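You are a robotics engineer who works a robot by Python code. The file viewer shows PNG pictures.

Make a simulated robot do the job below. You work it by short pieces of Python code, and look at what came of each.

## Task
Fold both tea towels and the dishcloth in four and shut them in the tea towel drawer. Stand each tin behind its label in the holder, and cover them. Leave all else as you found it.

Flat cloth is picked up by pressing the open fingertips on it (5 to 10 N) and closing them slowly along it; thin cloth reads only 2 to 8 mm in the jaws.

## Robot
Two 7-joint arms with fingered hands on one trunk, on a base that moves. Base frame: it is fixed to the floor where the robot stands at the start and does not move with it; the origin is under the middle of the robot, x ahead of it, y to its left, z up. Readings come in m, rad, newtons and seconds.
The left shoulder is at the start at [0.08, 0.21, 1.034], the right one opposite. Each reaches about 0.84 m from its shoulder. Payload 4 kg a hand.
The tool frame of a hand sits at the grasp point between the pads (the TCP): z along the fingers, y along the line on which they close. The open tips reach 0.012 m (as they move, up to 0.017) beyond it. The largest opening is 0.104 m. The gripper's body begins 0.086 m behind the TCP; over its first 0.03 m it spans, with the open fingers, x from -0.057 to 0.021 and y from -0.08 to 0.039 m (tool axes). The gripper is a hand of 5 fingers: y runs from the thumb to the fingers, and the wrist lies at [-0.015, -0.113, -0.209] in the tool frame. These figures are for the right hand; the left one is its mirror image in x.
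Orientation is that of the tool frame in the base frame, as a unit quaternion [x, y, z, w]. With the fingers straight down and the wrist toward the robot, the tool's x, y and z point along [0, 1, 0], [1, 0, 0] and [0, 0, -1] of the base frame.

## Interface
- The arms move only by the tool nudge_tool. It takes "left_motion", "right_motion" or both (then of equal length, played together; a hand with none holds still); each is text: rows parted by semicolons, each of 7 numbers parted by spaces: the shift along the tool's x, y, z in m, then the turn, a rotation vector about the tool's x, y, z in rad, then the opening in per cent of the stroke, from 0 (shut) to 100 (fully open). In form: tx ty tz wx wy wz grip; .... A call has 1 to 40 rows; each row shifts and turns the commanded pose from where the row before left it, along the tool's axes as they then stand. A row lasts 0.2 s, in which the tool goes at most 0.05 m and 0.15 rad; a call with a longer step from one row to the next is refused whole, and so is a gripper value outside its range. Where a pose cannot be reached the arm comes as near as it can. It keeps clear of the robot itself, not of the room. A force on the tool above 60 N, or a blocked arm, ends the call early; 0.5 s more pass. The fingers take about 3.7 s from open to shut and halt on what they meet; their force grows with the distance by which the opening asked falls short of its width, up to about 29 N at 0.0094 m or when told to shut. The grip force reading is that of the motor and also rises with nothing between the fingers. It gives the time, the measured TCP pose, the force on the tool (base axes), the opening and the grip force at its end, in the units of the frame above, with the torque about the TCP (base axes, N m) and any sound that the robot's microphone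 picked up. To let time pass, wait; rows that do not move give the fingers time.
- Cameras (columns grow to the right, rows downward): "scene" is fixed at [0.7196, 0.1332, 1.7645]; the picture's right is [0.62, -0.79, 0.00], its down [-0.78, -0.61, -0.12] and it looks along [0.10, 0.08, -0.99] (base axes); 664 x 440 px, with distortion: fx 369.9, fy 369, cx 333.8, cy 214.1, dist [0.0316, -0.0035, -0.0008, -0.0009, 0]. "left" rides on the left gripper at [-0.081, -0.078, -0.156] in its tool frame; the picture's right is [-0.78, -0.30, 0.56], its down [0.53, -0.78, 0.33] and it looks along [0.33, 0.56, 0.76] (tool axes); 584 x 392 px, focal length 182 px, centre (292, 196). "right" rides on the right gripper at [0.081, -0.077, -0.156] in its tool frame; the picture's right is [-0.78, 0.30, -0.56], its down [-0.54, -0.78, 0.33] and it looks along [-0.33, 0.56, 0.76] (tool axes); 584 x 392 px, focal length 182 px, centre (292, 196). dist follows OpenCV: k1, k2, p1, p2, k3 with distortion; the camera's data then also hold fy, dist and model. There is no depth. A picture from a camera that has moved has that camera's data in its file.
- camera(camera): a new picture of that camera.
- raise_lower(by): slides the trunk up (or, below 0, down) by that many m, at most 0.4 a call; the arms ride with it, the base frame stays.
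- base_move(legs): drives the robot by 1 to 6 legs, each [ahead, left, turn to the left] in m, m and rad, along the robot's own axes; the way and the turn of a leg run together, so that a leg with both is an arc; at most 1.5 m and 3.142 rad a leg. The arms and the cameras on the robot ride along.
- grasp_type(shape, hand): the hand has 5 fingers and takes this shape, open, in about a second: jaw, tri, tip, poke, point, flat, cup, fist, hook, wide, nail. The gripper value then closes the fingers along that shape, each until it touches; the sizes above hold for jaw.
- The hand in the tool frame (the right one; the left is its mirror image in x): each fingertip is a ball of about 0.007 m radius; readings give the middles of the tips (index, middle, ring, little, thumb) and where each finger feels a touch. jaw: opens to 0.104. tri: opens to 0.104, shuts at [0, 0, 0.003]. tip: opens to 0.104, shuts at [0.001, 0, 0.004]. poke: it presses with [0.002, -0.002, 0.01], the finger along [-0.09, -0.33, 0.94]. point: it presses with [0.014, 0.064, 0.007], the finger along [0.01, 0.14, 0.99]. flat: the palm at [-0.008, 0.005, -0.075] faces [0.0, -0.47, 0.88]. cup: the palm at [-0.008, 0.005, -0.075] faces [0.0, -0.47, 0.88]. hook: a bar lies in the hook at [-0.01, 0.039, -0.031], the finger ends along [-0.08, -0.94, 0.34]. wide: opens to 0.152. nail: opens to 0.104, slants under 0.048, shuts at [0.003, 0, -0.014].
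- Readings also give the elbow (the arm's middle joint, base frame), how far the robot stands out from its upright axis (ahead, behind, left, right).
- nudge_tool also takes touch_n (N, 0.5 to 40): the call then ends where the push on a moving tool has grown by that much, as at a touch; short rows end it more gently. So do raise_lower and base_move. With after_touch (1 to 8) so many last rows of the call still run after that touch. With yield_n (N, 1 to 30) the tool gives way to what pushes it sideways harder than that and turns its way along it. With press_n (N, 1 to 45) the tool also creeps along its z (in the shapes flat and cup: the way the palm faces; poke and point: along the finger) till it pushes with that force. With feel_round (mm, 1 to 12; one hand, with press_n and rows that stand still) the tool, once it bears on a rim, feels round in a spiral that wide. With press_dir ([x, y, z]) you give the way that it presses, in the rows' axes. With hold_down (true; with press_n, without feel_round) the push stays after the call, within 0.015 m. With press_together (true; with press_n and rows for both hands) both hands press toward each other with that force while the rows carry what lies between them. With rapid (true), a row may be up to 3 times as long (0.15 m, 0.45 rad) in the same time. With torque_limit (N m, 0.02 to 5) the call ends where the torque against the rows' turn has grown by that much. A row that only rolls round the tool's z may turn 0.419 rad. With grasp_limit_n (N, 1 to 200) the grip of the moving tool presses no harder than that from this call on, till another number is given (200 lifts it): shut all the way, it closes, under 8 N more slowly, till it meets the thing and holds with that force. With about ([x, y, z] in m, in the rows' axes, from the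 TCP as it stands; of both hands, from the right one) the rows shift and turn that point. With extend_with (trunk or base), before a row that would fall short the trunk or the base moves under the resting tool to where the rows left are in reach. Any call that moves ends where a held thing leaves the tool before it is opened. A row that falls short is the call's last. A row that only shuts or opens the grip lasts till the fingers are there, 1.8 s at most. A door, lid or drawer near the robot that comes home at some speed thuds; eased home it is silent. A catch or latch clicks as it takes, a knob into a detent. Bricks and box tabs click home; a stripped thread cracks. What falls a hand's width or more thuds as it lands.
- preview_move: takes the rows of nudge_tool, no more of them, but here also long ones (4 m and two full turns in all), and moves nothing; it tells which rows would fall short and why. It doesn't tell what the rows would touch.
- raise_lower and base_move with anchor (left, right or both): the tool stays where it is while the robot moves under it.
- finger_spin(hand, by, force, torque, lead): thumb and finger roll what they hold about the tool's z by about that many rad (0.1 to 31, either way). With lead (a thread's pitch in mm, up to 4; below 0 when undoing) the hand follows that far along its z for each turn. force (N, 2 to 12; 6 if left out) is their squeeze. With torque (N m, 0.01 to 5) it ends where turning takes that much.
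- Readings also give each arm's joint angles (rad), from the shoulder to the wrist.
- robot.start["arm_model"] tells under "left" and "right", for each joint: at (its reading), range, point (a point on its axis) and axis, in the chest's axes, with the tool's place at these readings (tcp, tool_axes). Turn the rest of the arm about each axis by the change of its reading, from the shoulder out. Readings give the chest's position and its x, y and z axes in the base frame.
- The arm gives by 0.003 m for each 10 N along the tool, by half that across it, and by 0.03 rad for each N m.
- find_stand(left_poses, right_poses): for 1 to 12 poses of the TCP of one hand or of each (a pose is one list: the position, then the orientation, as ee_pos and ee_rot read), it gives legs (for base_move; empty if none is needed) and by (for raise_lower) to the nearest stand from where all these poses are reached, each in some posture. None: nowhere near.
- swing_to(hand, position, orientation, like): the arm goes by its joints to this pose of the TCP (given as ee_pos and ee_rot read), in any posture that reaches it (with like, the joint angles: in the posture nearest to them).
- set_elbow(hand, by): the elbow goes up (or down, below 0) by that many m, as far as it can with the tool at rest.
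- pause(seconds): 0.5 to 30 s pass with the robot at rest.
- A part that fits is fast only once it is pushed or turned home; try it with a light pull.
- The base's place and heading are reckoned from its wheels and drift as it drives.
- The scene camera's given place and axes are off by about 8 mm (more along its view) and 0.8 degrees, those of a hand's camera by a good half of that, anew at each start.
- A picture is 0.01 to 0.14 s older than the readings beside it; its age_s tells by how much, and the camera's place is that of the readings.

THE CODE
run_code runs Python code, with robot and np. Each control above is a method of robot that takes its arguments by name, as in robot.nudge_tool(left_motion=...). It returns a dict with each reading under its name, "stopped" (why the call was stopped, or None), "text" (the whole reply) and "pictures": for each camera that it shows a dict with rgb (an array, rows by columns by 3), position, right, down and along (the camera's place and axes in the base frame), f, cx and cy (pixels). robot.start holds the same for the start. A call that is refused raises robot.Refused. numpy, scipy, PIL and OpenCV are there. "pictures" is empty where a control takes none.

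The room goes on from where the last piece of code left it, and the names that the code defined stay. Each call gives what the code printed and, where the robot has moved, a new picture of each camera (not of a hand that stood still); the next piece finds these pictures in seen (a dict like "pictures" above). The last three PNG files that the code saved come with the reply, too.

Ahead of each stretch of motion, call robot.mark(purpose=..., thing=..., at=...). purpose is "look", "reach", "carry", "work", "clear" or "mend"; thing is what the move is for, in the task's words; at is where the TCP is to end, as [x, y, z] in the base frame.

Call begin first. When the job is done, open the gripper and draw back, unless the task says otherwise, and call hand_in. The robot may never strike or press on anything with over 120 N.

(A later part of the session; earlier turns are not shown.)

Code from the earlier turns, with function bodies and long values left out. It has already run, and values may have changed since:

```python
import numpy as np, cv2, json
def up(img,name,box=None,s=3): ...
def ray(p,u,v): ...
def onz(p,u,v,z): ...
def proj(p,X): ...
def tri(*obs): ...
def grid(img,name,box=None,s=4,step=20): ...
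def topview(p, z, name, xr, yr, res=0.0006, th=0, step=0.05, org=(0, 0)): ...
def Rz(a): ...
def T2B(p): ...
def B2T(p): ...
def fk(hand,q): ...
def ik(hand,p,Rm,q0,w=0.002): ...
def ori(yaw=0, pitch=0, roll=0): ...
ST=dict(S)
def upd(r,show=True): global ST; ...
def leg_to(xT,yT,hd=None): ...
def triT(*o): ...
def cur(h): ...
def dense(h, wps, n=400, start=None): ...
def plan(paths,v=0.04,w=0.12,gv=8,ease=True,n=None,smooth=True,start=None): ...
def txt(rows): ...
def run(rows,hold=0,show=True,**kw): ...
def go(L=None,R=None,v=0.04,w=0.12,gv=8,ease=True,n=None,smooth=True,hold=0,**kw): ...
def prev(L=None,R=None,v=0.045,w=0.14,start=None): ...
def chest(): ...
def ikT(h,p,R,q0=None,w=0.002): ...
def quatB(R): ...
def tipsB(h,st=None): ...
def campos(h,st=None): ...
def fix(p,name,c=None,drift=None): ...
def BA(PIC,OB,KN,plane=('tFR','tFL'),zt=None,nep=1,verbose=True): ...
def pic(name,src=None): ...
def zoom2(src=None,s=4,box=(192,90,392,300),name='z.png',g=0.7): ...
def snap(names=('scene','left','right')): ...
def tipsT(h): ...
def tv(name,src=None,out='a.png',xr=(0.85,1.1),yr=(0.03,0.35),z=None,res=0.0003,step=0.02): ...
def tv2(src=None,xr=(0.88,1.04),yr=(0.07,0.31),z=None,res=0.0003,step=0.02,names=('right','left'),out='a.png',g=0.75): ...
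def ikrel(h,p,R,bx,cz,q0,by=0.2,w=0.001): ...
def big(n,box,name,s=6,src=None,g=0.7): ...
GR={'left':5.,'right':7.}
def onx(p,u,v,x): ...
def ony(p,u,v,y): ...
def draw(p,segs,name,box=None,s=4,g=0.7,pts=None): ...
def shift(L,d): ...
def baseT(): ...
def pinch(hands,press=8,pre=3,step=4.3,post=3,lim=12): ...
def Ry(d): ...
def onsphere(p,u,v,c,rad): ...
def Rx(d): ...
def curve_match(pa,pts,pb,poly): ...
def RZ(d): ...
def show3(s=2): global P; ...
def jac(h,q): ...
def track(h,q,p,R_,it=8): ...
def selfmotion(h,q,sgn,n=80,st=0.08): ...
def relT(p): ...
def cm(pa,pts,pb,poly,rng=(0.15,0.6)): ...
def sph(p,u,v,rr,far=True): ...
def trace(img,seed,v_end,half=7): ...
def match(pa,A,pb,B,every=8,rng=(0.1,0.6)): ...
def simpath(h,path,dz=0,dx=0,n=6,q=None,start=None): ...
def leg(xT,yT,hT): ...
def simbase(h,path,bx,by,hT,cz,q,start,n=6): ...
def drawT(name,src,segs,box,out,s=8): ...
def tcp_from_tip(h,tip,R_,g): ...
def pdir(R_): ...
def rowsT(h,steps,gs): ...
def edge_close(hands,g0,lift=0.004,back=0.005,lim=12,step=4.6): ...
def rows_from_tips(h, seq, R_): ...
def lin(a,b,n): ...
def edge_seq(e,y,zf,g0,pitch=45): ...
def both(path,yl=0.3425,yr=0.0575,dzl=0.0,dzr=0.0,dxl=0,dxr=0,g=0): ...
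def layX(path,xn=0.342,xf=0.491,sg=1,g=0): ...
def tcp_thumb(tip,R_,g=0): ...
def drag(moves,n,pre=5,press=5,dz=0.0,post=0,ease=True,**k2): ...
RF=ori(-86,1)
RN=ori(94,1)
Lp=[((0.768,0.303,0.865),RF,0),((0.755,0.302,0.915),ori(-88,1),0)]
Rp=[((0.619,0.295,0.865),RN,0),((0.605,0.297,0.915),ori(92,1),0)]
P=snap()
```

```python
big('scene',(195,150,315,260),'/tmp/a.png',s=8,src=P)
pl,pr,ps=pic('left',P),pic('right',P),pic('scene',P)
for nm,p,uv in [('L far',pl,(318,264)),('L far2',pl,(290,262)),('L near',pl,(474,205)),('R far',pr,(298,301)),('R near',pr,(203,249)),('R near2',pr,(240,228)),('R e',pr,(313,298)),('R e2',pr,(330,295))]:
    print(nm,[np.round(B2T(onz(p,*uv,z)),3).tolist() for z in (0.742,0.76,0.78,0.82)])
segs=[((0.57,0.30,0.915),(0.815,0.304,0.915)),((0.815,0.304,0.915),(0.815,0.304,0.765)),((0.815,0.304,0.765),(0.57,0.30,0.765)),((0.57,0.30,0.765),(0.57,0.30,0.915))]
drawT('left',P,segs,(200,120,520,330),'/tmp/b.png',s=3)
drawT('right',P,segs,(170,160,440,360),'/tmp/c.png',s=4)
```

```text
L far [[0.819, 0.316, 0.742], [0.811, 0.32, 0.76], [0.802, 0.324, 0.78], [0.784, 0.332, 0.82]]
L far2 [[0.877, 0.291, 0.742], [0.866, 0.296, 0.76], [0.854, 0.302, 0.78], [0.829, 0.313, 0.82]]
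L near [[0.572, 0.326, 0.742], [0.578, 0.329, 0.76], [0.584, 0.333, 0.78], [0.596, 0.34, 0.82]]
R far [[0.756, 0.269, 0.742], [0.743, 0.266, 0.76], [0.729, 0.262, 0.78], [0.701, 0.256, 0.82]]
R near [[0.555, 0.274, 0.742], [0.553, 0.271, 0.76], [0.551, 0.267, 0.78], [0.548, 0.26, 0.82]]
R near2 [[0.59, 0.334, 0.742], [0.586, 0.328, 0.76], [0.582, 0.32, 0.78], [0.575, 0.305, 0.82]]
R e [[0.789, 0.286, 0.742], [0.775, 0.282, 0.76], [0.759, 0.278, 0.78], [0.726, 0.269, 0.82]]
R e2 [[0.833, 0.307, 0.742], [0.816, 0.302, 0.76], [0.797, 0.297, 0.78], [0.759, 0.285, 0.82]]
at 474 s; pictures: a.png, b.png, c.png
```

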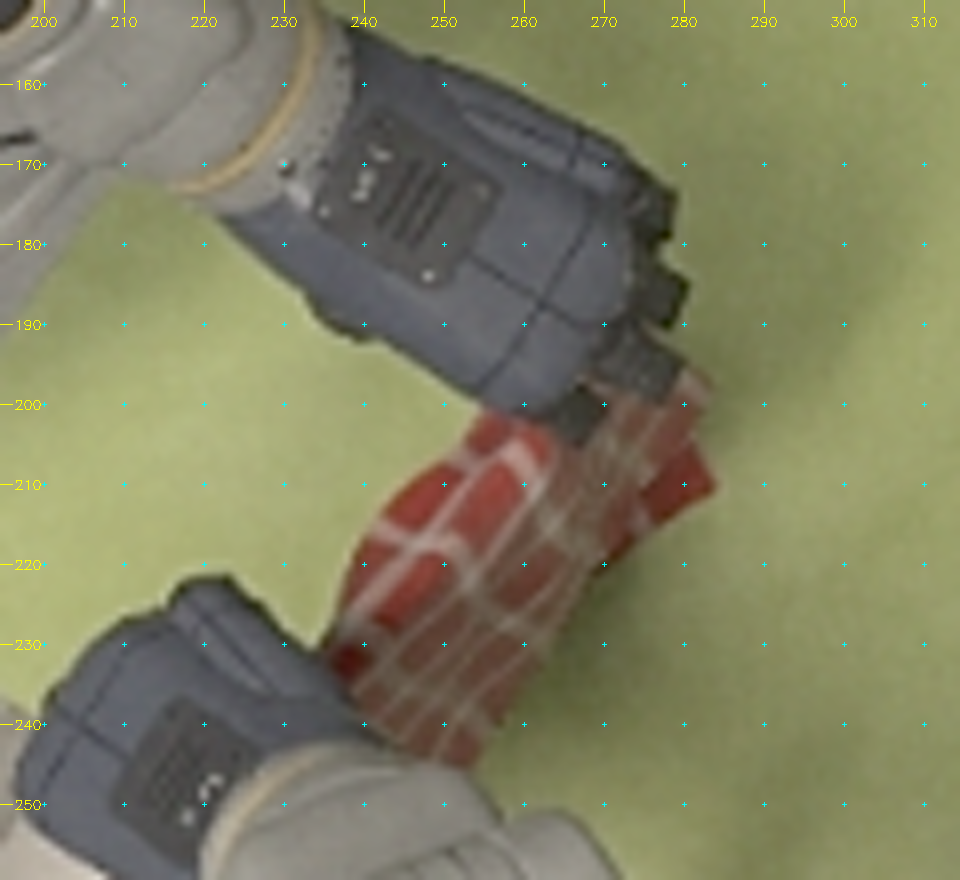

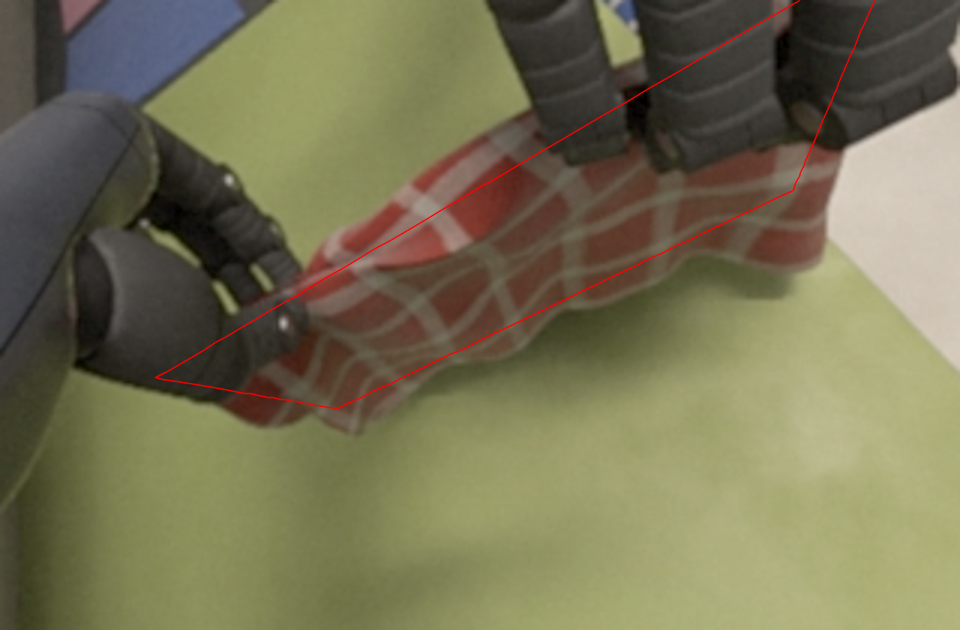

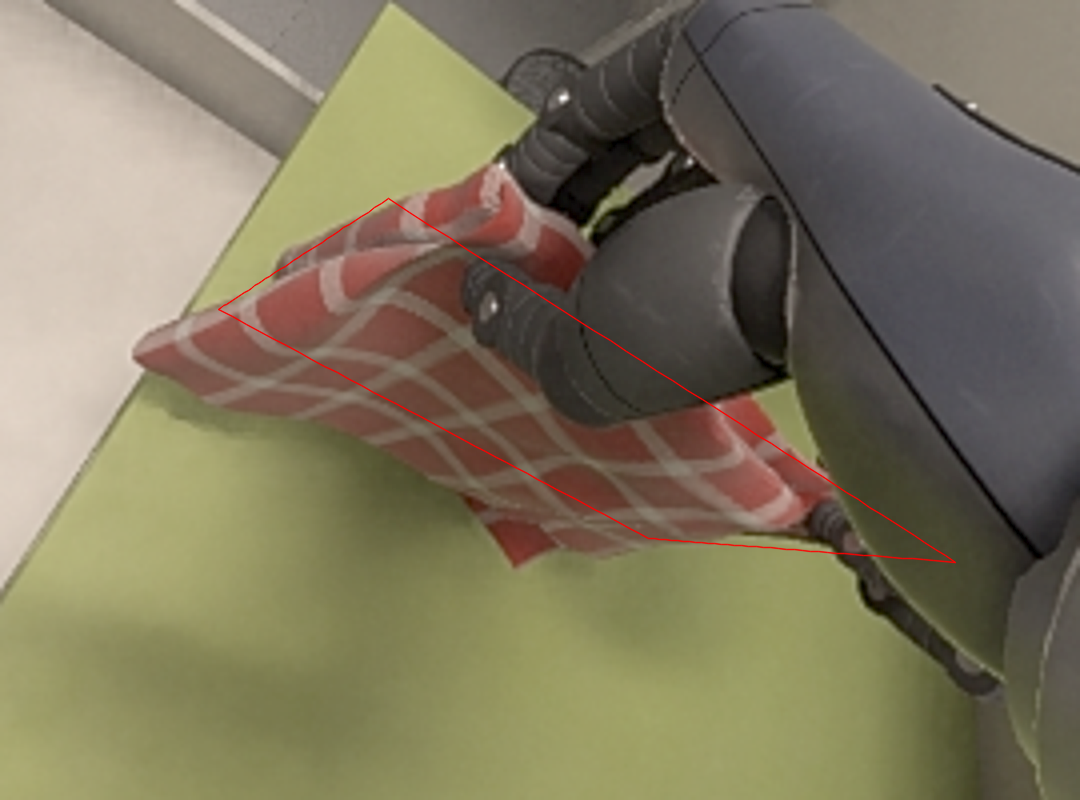

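```python
def layR(path,xn=0.337,xf=0.487,g=0):
    return dict(L=[((xf,y,z),ori(-90,-p),g) for y,z,p in path],R=[((xn,y,z),ori(90,0.8*p),g) for y,z,p in path])
LAYR=[(0.41,0.755,3),(0.385,0.735,8),(0.347,0.70,15),(0.312,0.668,21),(0.287,0.648,25),(0.275,0.640,25)]
A=layR([(0.38,0.91,0),(0.41,0.80,0)]+LAYR)
for b in [(-0.04,0.33,0),(-0.04,0.35,-4),(-0.03,0.37,-8)]:
    print(b)
    for h,k in (('left','L'),('right','R')):
        q=simbase(h,A[k],b[0]-0.01,b[1],b[2],1.115,ST[h+'_joint angles'],(np.array(A[k][0][0]),A[k][0][1]))
        print(q[[0,2,4,-1]], 'elbow',np.round(RZ(b[2])@fk(h,q[-1])[2][3]+[b[0]-0.01,b[1],1.115],2))
```

```text
(-0.04, 0.33, 0)
[[ 0.17  1.04 -0.49  1.18  1.11 -1.8  -0.97]
 [ 0.25  0.84 -0.54  1.13  1.04 -1.66 -1.19]
 [ 0.16  0.81 -0.62  1.02  0.91 -1.52 -1.18]
 [-0.37  1.02 -0.71  0.33  0.81 -1.17 -1.05]] elbow [0.26 0.46 0.95]
[[ 0.38  1.21 -1.23  1.74  1.45 -1.33 -0.31]
 [ 0.34  1.01 -1.42  1.62  1.25 -1.13 -0.41]
 [ 0.55  0.81 -1.54  1.58  1.27 -0.98 -0.7 ]
 [ 1.07  0.57 -1.66  1.3   1.65 -1.07 -1.58]] elbow [ 0.09 -0.03  0.86]
(-0.04, 0.35, -4)
[[ 0.22  1.01 -0.48  1.25  1.09 -1.81 -0.92]
 [ 0.31  0.8  -0.53  1.2   1.02 -1.67 -1.14]
 [ 0.21  0.77 -0.62  1.09  0.89 -1.53 -1.13]
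 [-0.31  0.99 -0.71  0.4   0.78 -1.19 -0.99]] elbow [0.27 0.47 0.94]
[[ 0.35  1.21 -1.23  1.71  1.49 -1.34 -0.38]
 [ 0.31  1.01 -1.41  1.6   1.3  -1.14 -0.48]
 [ 0.5   0.82 -1.51  1.54  1.32 -1.01 -0.78]
 [ 0.96  0.58 -1.58  1.24  1.66 -1.12 -1.62]] elbow [ 0.08 -0.02  0.86]
(-0.03, 0.37, -8)
[[ 0.27  0.95 -0.48  1.36  1.08 -1.83 -0.84]
 [ 0.37  0.73 -0.53  1.32  0.99 -1.69 -1.09]
 [ 0.28  0.7  -0.62  1.2   0.85 -1.55 -1.07]
 [-0.23  0.92 -0.71  0.54  0.73 -1.23 -0.89]] elbow [0.29 0.5  0.92]
[[ 0.32  1.21 -1.23  1.71  1.51 -1.35 -0.42]
 [ 0.29  1.01 -1.41  1.6   1.32 -1.15 -0.53]
 [ 0.48  0.82 -1.51  1.54  1.35 -1.03 -0.83]
 [ 0.89  0.59 -1.55  1.21  1.68 -1.16 -1.65]] elbow [ 0.08 -0.    0.87]
at 474 s; pictures: none, as the robot has not moved
```

```python
robot.mark(purpose='carry',thing='red tea towel into the drawer',at=T2B([0.487,0.41,0.80]).tolist())
r=go(L=[((0.748,0.305,0.93),ori(-87,1),0)],R=[((0.598,0.298,0.93),ori(93,1),0)],v=0.015)
r=upd(robot.base_move(legs=[leg(-0.03,0.37,-8)])); print(baseT())
A=layR([(0.38,0.905,0),(0.408,0.862,0)],xn=0.338,xf=0.488)
r=prev(**A)
if 'fall short' not in r['text']:
    r=go(**A,v=0.025)
    r=upd(robot.raise_lower(by=-0.06))
    P=snap()
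    big('left',(200,40,584,392),'/tmp/b.png',s=3,src=P)
    big('right',(130,110,420,392),'/tmp/c.png',s=3,src=P)
```

```text
t 475.5 stopped None
  left T [0.7469 0.3052 0.9294] F [-0.8  0.8  0.3] gap 0.0081 gf 12.4 elb [0.5  0.55 1.03] q [-0.    1.11 -0.54  0.88  1.08 -1.54 -1.  ]
  right T [0.5975 0.2986 0.9294] F [0.3 1.7 0.4] gap 0.0143 gf 11.8 elb [ 0.45 -0.04  1.03] q [ 0.6   1.11 -1.24  1.63  1.54 -1.39 -0.72]
  >> ["left joints allow a turn about the tool's z of: [0.524, -1.92]", "right joints allow a turn about the tool's z of: [3.316, -2.443]"]
t 477.9 stopped None
  left T [0.5415 0.2651 0.9294] F [-1.9  2.7  2.1] gap 0.0081 gf 12.0 elb [0.33 0.54 1.03] q [-0.    1.11 -0.54  0.88  1.08 -1.54 -1.  ]
  right T [0.3926 0.2776 0.9294] F [ 0.7  1.9 -0.1] gap 0.0143 gf 12.2 elb [ 0.2  -0.04  1.04] q [ 0.6   1.11 -1.24  1.63  1.54 -1.39 -0.72]
(array([-0.0321,  0.3722]), np.float64(-7.873076535088187))
every row is in reach
left fingertips at the last pose, as now bent (base frame): [[0.445, 0.439, 0.858], [0.462, 0.439, 0.859], [0.479, 0.446, 0.862], [0.494, 0.445, 0.874], [0.449, 0.455, 0.861]]
right fingertips at the last pose, as now bent (base frame): [[0.294, 0.448, 0.858], [0.309, 0.45, 0.858], [0.327, 0.45, 0.861], [0.341, 0.452, 0.874], [0.301, 0.432, 0.861]]
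t 480.9 stopped None
  left T [0.4884 0.4083 0.8622] F [-2.9  0.3  2.2] gap 0.0081 gf 11.9 elb [0.25 0.62 0.94] q [ 0.37  0.73 -0.55  1.35  1.   -1.69 -1.06]
  right T [0.3379 0.4084 0.8623] F [0.8 0.5 0.9] gap 0.0143 gf 11.7 elb [0.23 0.03 1.  ] q [ 0.31  0.98 -1.4   1.65  1.29 -1.18 -0.52]
  >> ["left joints allow a turn about the tool's z of: [2.094, -1.92]", "right joints allow a turn about the tool's z of: [1.92, -1.92]"]
t 482.4 stopped None
  left T [0.4886 0.4074 0.8029] F [-1.6  0.1  0.6] gap 0.0081 gf 12.4 elb [0.25 0.62 0.88] q [ 0.38  0.73 -0.56  1.35  1.   -1.68 -1.06]
  right T [0.3377 0.4084 0.8026] F [1.  1.8 0.5] gap 0.0143 gf 11.8 elb [0.23 0.03 0.95] q [ 0.31  1.   -1.41  1.65  1.3  -1.17 -0.51]
at 483 s; pictures: scene, right, left, b.png, c.png
```

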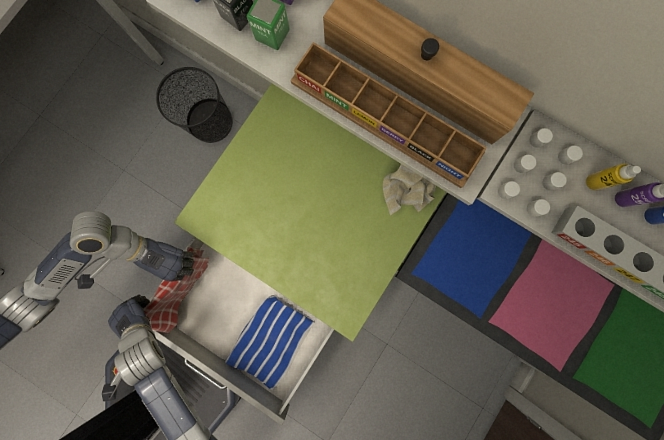

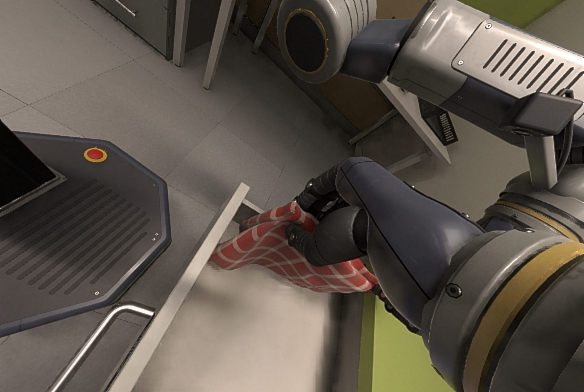

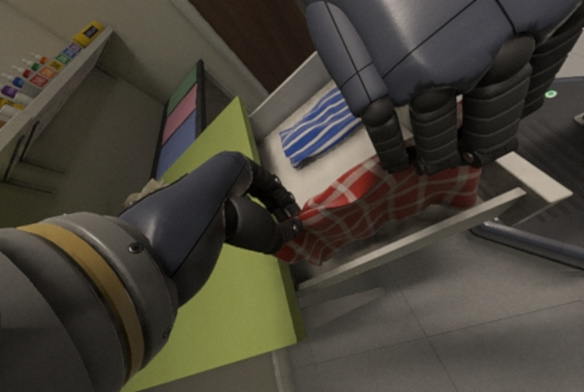

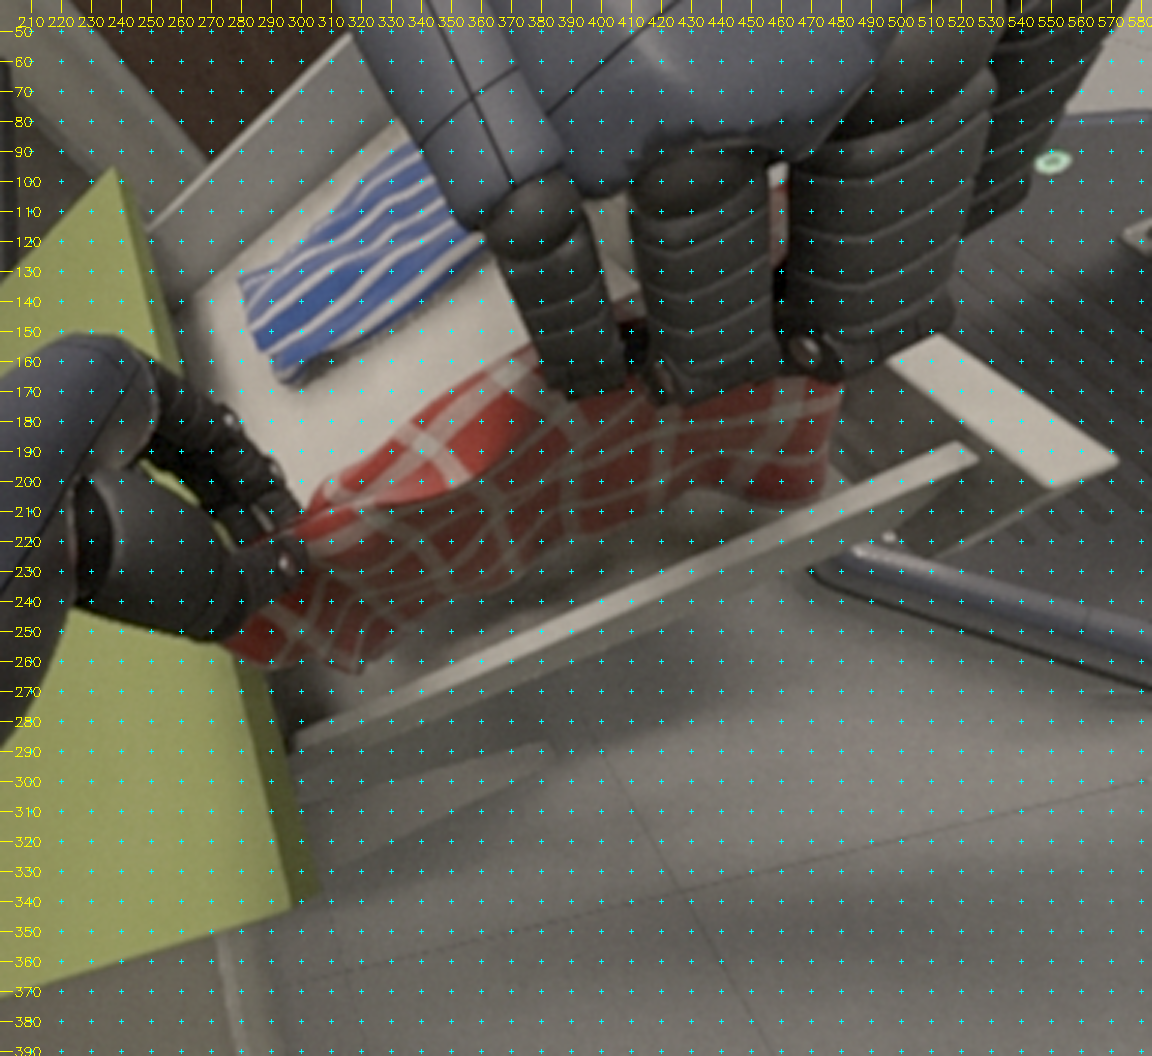

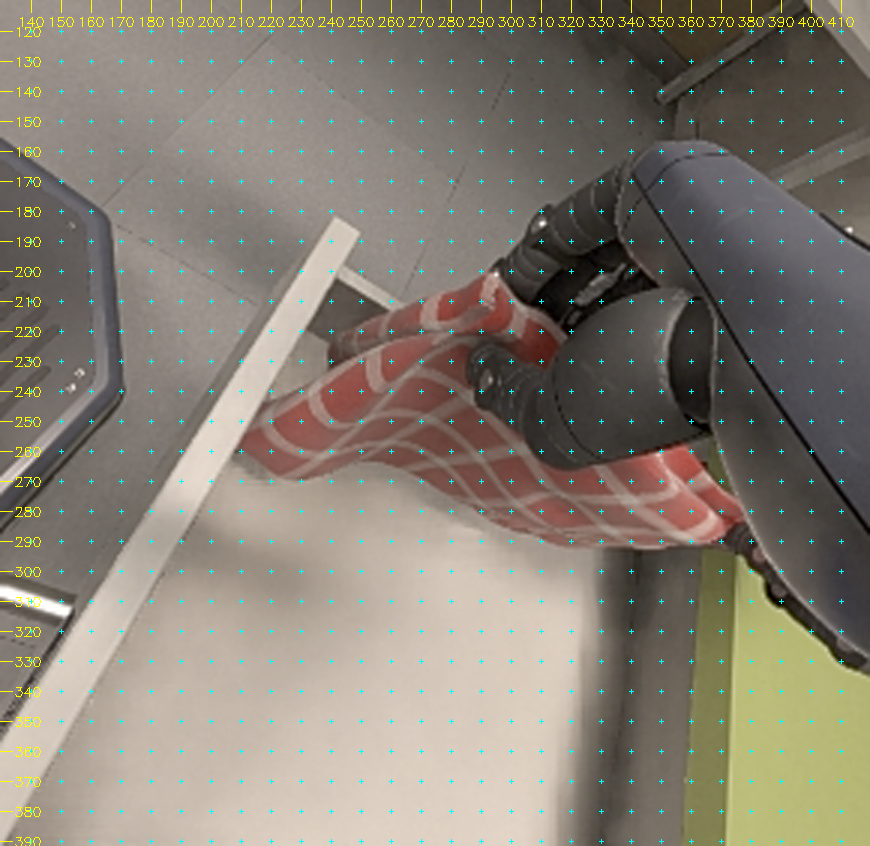

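```python
pl,pr=pic('left',P),pic('right',P)
print('panel inner top',[B2T(onz(pr,*uv,0.71)) for uv in [(249.5,187),(207,262),(141,380)]],[B2T(onz(pl,*uv,0.71)) for uv in [(496,160),(551,202.5)]])
print('table edge',[B2T(onz(pr,*uv,0.741)) for uv in [(374.5,300),(372.5,385)]],[B2T(onz(pl,*uv,0.741)) for uv in [(296.5,342),(275,262),(238,96)]])
print('wall',[B2T(onz(pl,*uv,0.703)) for uv in [(300,283.5),(518,186.5)]])
print('blue',[B2T(onz(pl,*uv,0.62)) for uv in [(296,167),(358,125)]])
```

```text
panel inner top [array([0.2917, 0.4784, 0.71  ]), array([0.2911, 0.3597, 0.71  ]), array([0.2912, 0.2559, 0.71  ])] [array([0.29 , 0.424, 0.71 ]), array([0.2914, 0.4777, 0.71  ])]
table edge [array([0.5596, 0.4041, 0.741 ]), array([0.5612, 0.299 , 0.741 ])] [array([0.5652, 0.5104, 0.741 ]), array([0.567 , 0.4159, 0.741 ]), array([ 0.5509, -0.0615,  0.741 ])]
wall [array([0.5604, 0.4494, 0.703 ]), array([0.2937, 0.4542, 0.703 ])]
blue [array([0.519 , 0.1809, 0.62  ]), array([0.3477, 0.1923, 0.62  ])]
at 483 s; pictures: none, as the robot has not moved
```

```python
LAYR=[(0.400,0.785,2),(0.368,0.762,7),(0.332,0.727,14),(0.30,0.69,20),(0.275,0.66,24),(0.26,0.647,25),(0.252,0.640,25)]
A=layR(LAYR,xn=0.344,xf=0.493)
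r=prev(**A);print(np.round(simpath('left',A['L'])[-1],2),np.round(simpath('right',A['R'])[-1],2))
if 'fall short' not in r['text']:
    robot.mark(purpose='carry',thing='red tea towel into the drawer',at=T2B([0.493,0.252,0.64]).tolist())
    r=go(**A,v=0.016,w=0.08,touch_n=10)
    P=snap()
    tv('scene',P,'/tmp/a.png',xr=(0.25,0.62),yr=(-0.03,0.50),z=0.62,res=0.0006)
```

```text
every row is in reach
left fingertips at the last pose, as now bent (base frame): [[0.464, 0.288, 0.631], [0.481, 0.288, 0.631], [0.497, 0.293, 0.636], [0.513, 0.287, 0.646], [0.467, 0.301, 0.64]]
right fingertips at the last pose, as now bent (base frame): [[0.315, 0.292, 0.641], [0.33, 0.295, 0.641], [0.348, 0.293, 0.643], [0.362, 0.291, 0.655], [0.321, 0.277, 0.638]]
[-0.32  0.99 -0.73  0.41  0.78 -1.18 -0.89] [ 0.94  0.6  -1.53  1.19  1.68 -1.22 -1.69]
t 493.7 stopped None
  left T [0.4935 0.2535 0.6386] F [-3.  -0.   2.3] gap 0.0079 gf 12.5 elb [0.29 0.47 0.94] q [-0.32  0.98 -0.7   0.42  0.76 -1.18 -0.89]
  right T [0.3444 0.2505 0.6395] F [0.1 1.8 1.5] gap 0.0143 gf 12.0 elb [ 0.07 -0.    0.87] q [ 0.95  0.59 -1.52  1.2   1.66 -1.22 -1.69]
  >> ["left joints allow a turn about the tool's z of: [0.175, -1.571]", "right joints allow a turn about the tool's z of: [3.491, -1.571]"]
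at 494 s; pictures: scene, right, left, a.png
```

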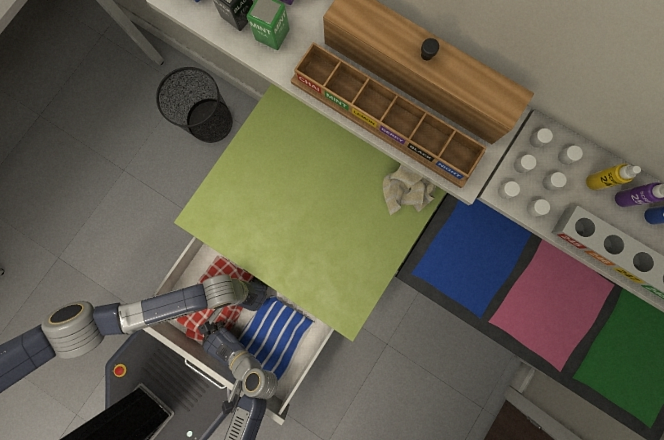

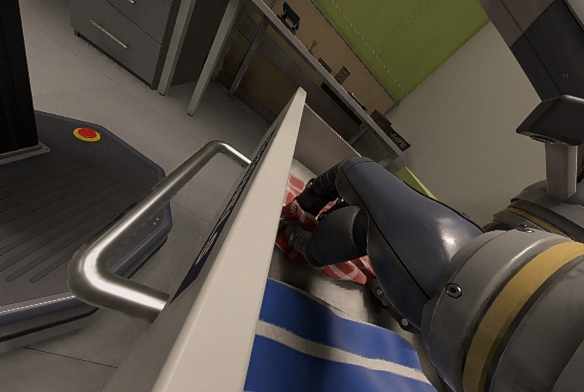

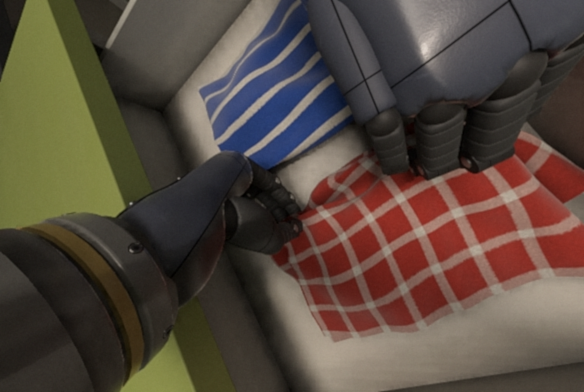

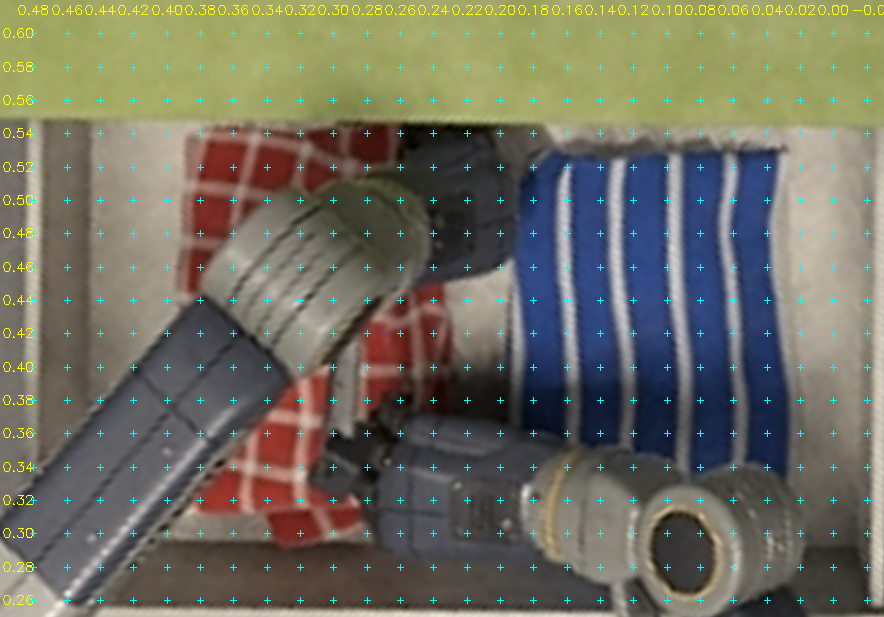

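```python
tv('left',P,'/tmp/a.png',xr=(0.27,0.58),yr=(0.17,0.46),z=0.622,res=0.00035)
big('left',(440,90,584,290),'/tmp/b.png',s=5,src=P)
big('right',(250,150,400,310),'/tmp/c.png',s=6,src=P)
```

```text
at 494 s; pictures: a.png, b.png, c.png
```

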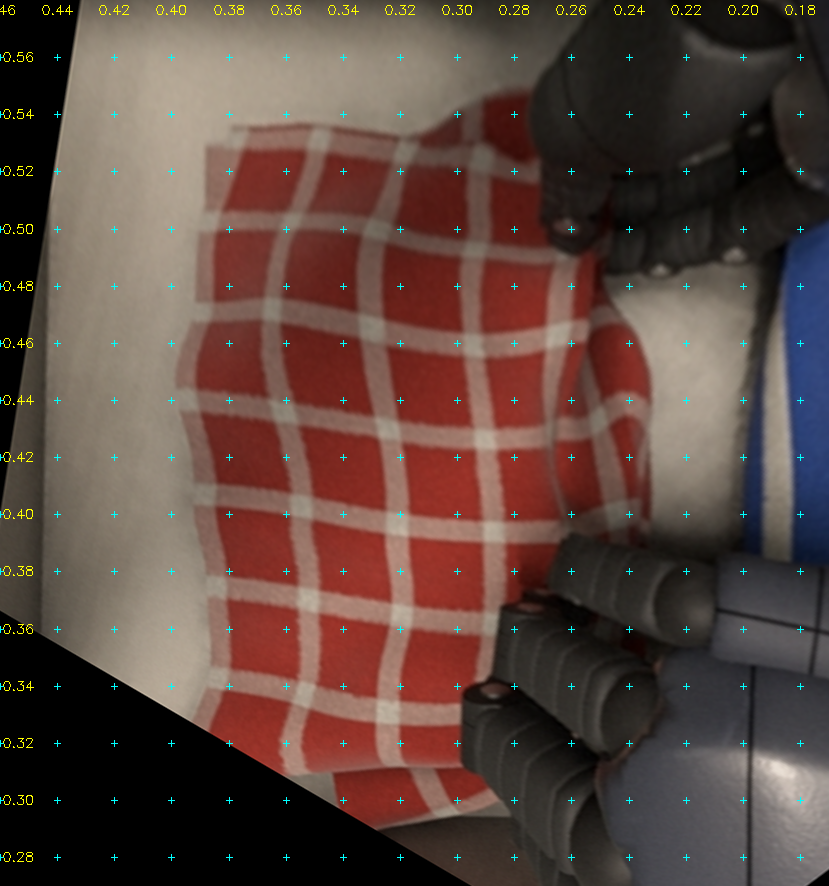

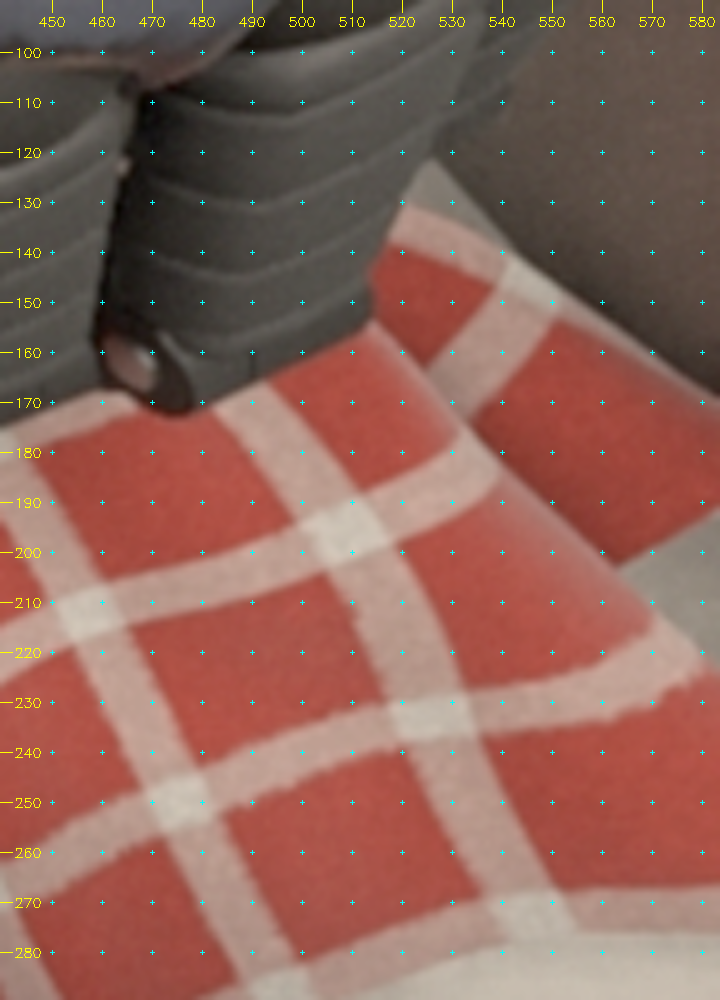

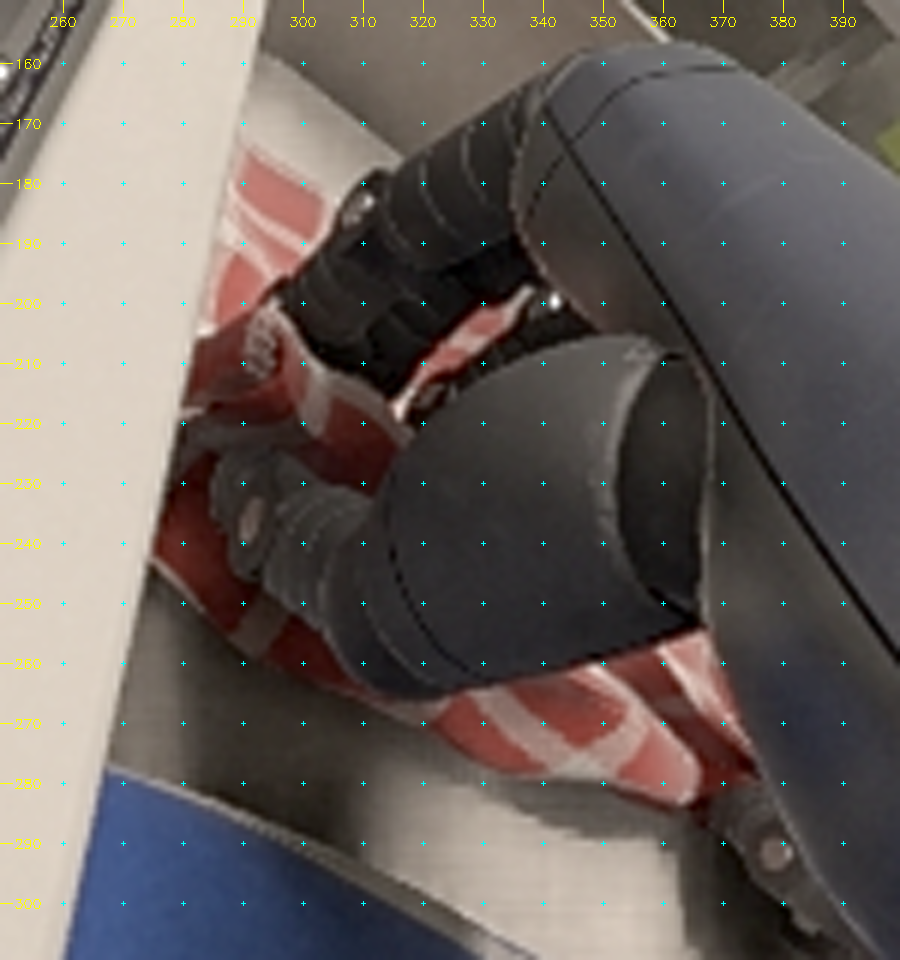

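```python
A=layR([(0.238,0.649,25),(0.216,0.652,25)],xn=0.347,xf=0.493)
r=prev(**A)
if 'fall short' not in r['text']:
    r=go(**A,v=0.01,w=0.08)
    P=snap()
    tv('left',P,'/tmp/a.png',xr=(0.27,0.58),yr=(0.15,0.44),z=0.622,res=0.00035)
    big('right',(250,150,400,330),'/tmp/c.png',s=5,src=P)
```

```text
every row is in reach
left fingertips at the last pose, as now bent (base frame): [[0.466, 0.25, 0.645], [0.483, 0.251, 0.644], [0.5, 0.255, 0.649], [0.516, 0.25, 0.659], [0.47, 0.264, 0.653]]
right fingertips at the last pose, as now bent (base frame): [[0.321, 0.258, 0.653], [0.335, 0.26, 0.654], [0.354, 0.259, 0.656], [0.368, 0.257, 0.667], [0.327, 0.243, 0.651]]
t 495.4 stopped None
  left T [0.4931 0.2158 0.651 ] F [-1.4 -1.3  1.6] gap 0.0079 gf 12.4 elb [0.3  0.43 0.97] q [-0.47  1.12 -0.66  0.17  0.8  -1.12 -0.93]
  right T [0.3469 0.2164 0.6517] F [0.1 3.2 2.7] gap 0.0143 gf 11.7 elb [ 0.07 -0.02  0.88] q [ 0.99  0.65 -1.51  1.19  1.71 -1.3  -1.71]
  >> ["left joints allow a turn about the tool's z of: [0.0, -1.571]", "right joints allow a turn about the tool's z of: [3.316, -1.571]"]
at 495 s; pictures: scene, right, left, a.png, c.png
```

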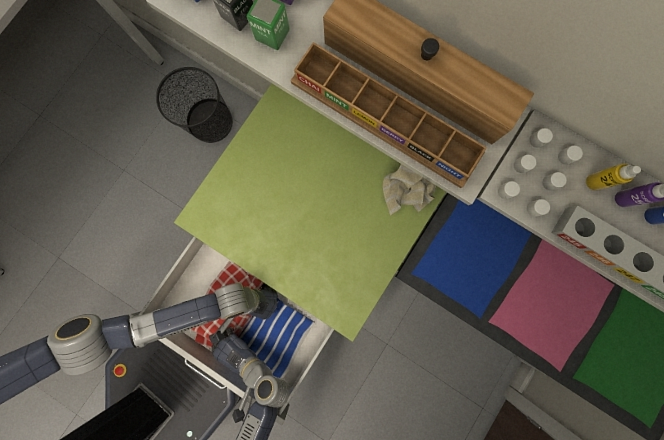

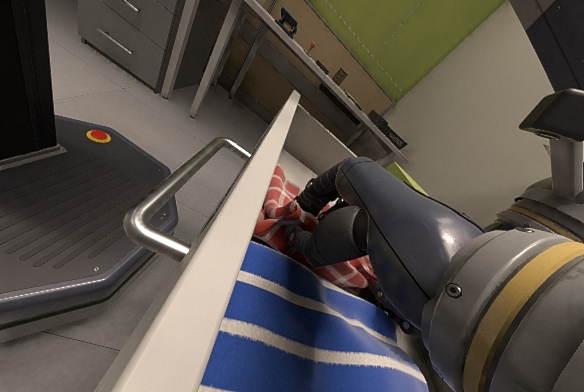

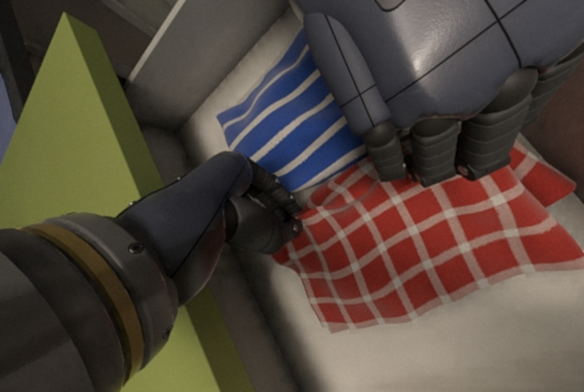

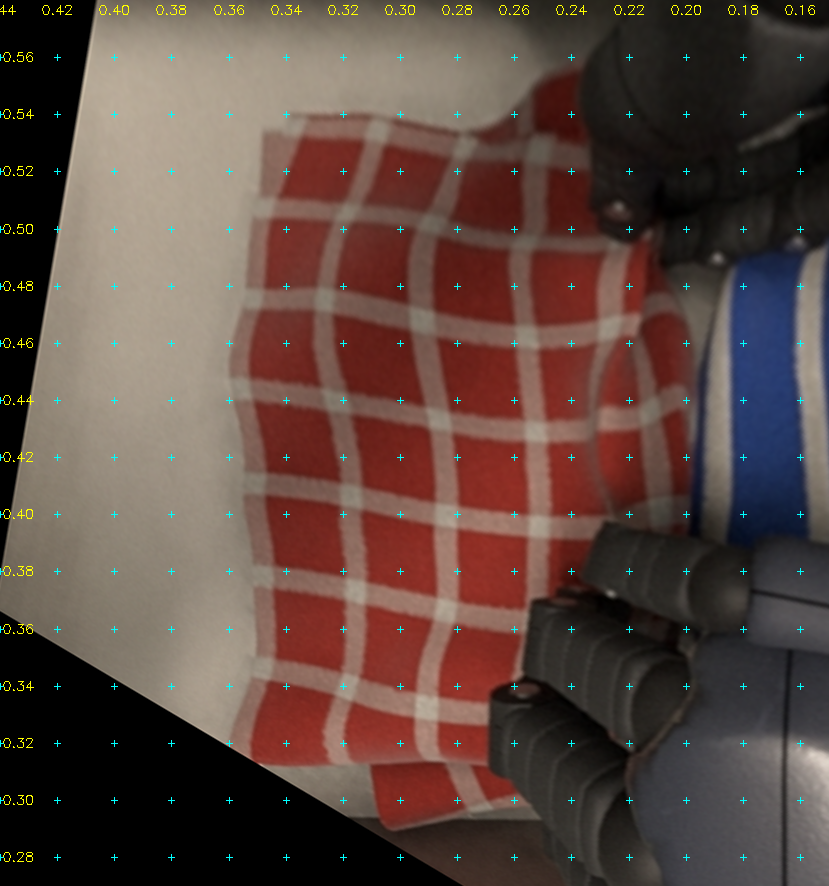

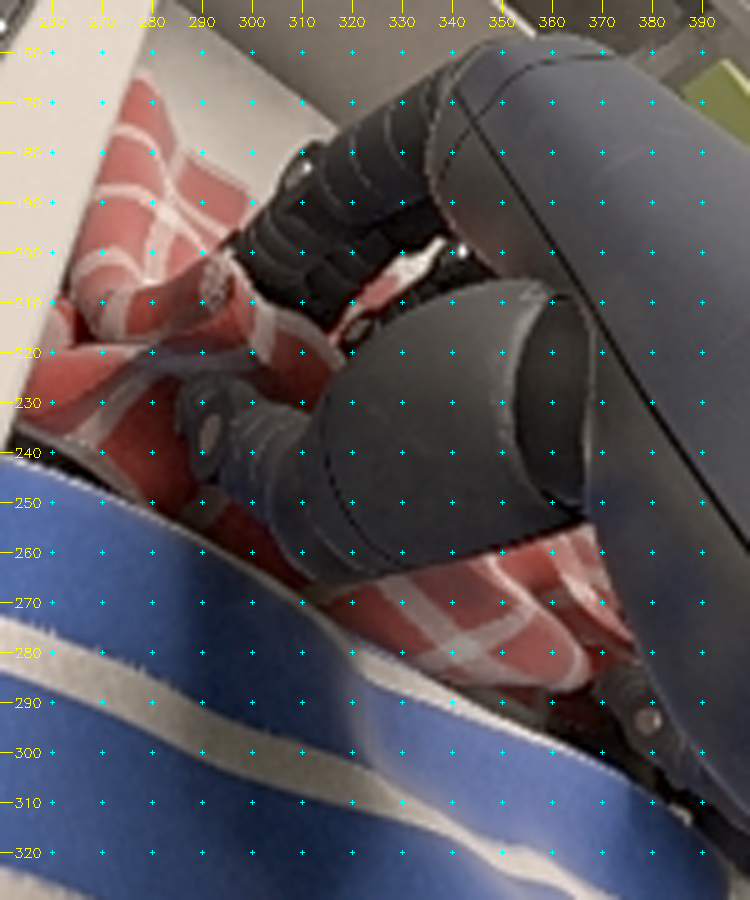

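```python
A=layR([(0.235,0.70,20),(0.28,0.77,11),(0.35,0.797,4),(0.415,0.797,0)],xn=0.347,xf=0.495)
r=prev(**A)
if 'fall short' not in r['text']:
    robot.mark(purpose='mend',thing='red tea towel: lay it flat',at=T2B([0.495,0.415,0.797]).tolist())
    r=go(**A,v=0.022,w=0.08)
    P=snap()
    pl,pr=pic('left',P),pic('right',P)
    big('left',(200,100,584,330),'/tmp/b.png',s=3,src=P)
    big('right',(150,160,400,330),'/tmp/c.png',s=4,src=P)
    big('scene',(120,230,240,350),'/tmp/a.png',s=7,src=P)
```

```text
every row is in reach
left fingertips at the last pose, as now bent (base frame): [[0.45, 0.446, 0.795], [0.467, 0.447, 0.795], [0.483, 0.453, 0.798], [0.498, 0.453, 0.81], [0.453, 0.463, 0.797]]
right fingertips at the last pose, as now bent (base frame): [[0.302, 0.456, 0.794], [0.317, 0.458, 0.794], [0.335, 0.458, 0.797], [0.349, 0.46, 0.809], [0.309, 0.44, 0.797]]
t 499.6 stopped None
  left T [0.4936 0.4143 0.798 ] F [-0.   0.6  1.2] gap 0.0079 gf 12.2 elb [0.25 0.63 0.88] q [ 0.39  0.73 -0.56  1.33  0.99 -1.68 -1.08]
  right T [0.3463 0.4148 0.7978] F [-0.   2.1  0.7] gap 0.0143 gf 12.5 elb [0.24 0.03 0.95] q [ 0.28  1.01 -1.41  1.6   1.32 -1.15 -0.53]
  >> ["left joints allow a turn about the tool's z of: [2.094, -1.745]", "right joints allow a turn about the tool's z of: [1.92, -1.92]"]
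at 500 s; pictures: scene, right, left, b.png, c.png, a.png
```

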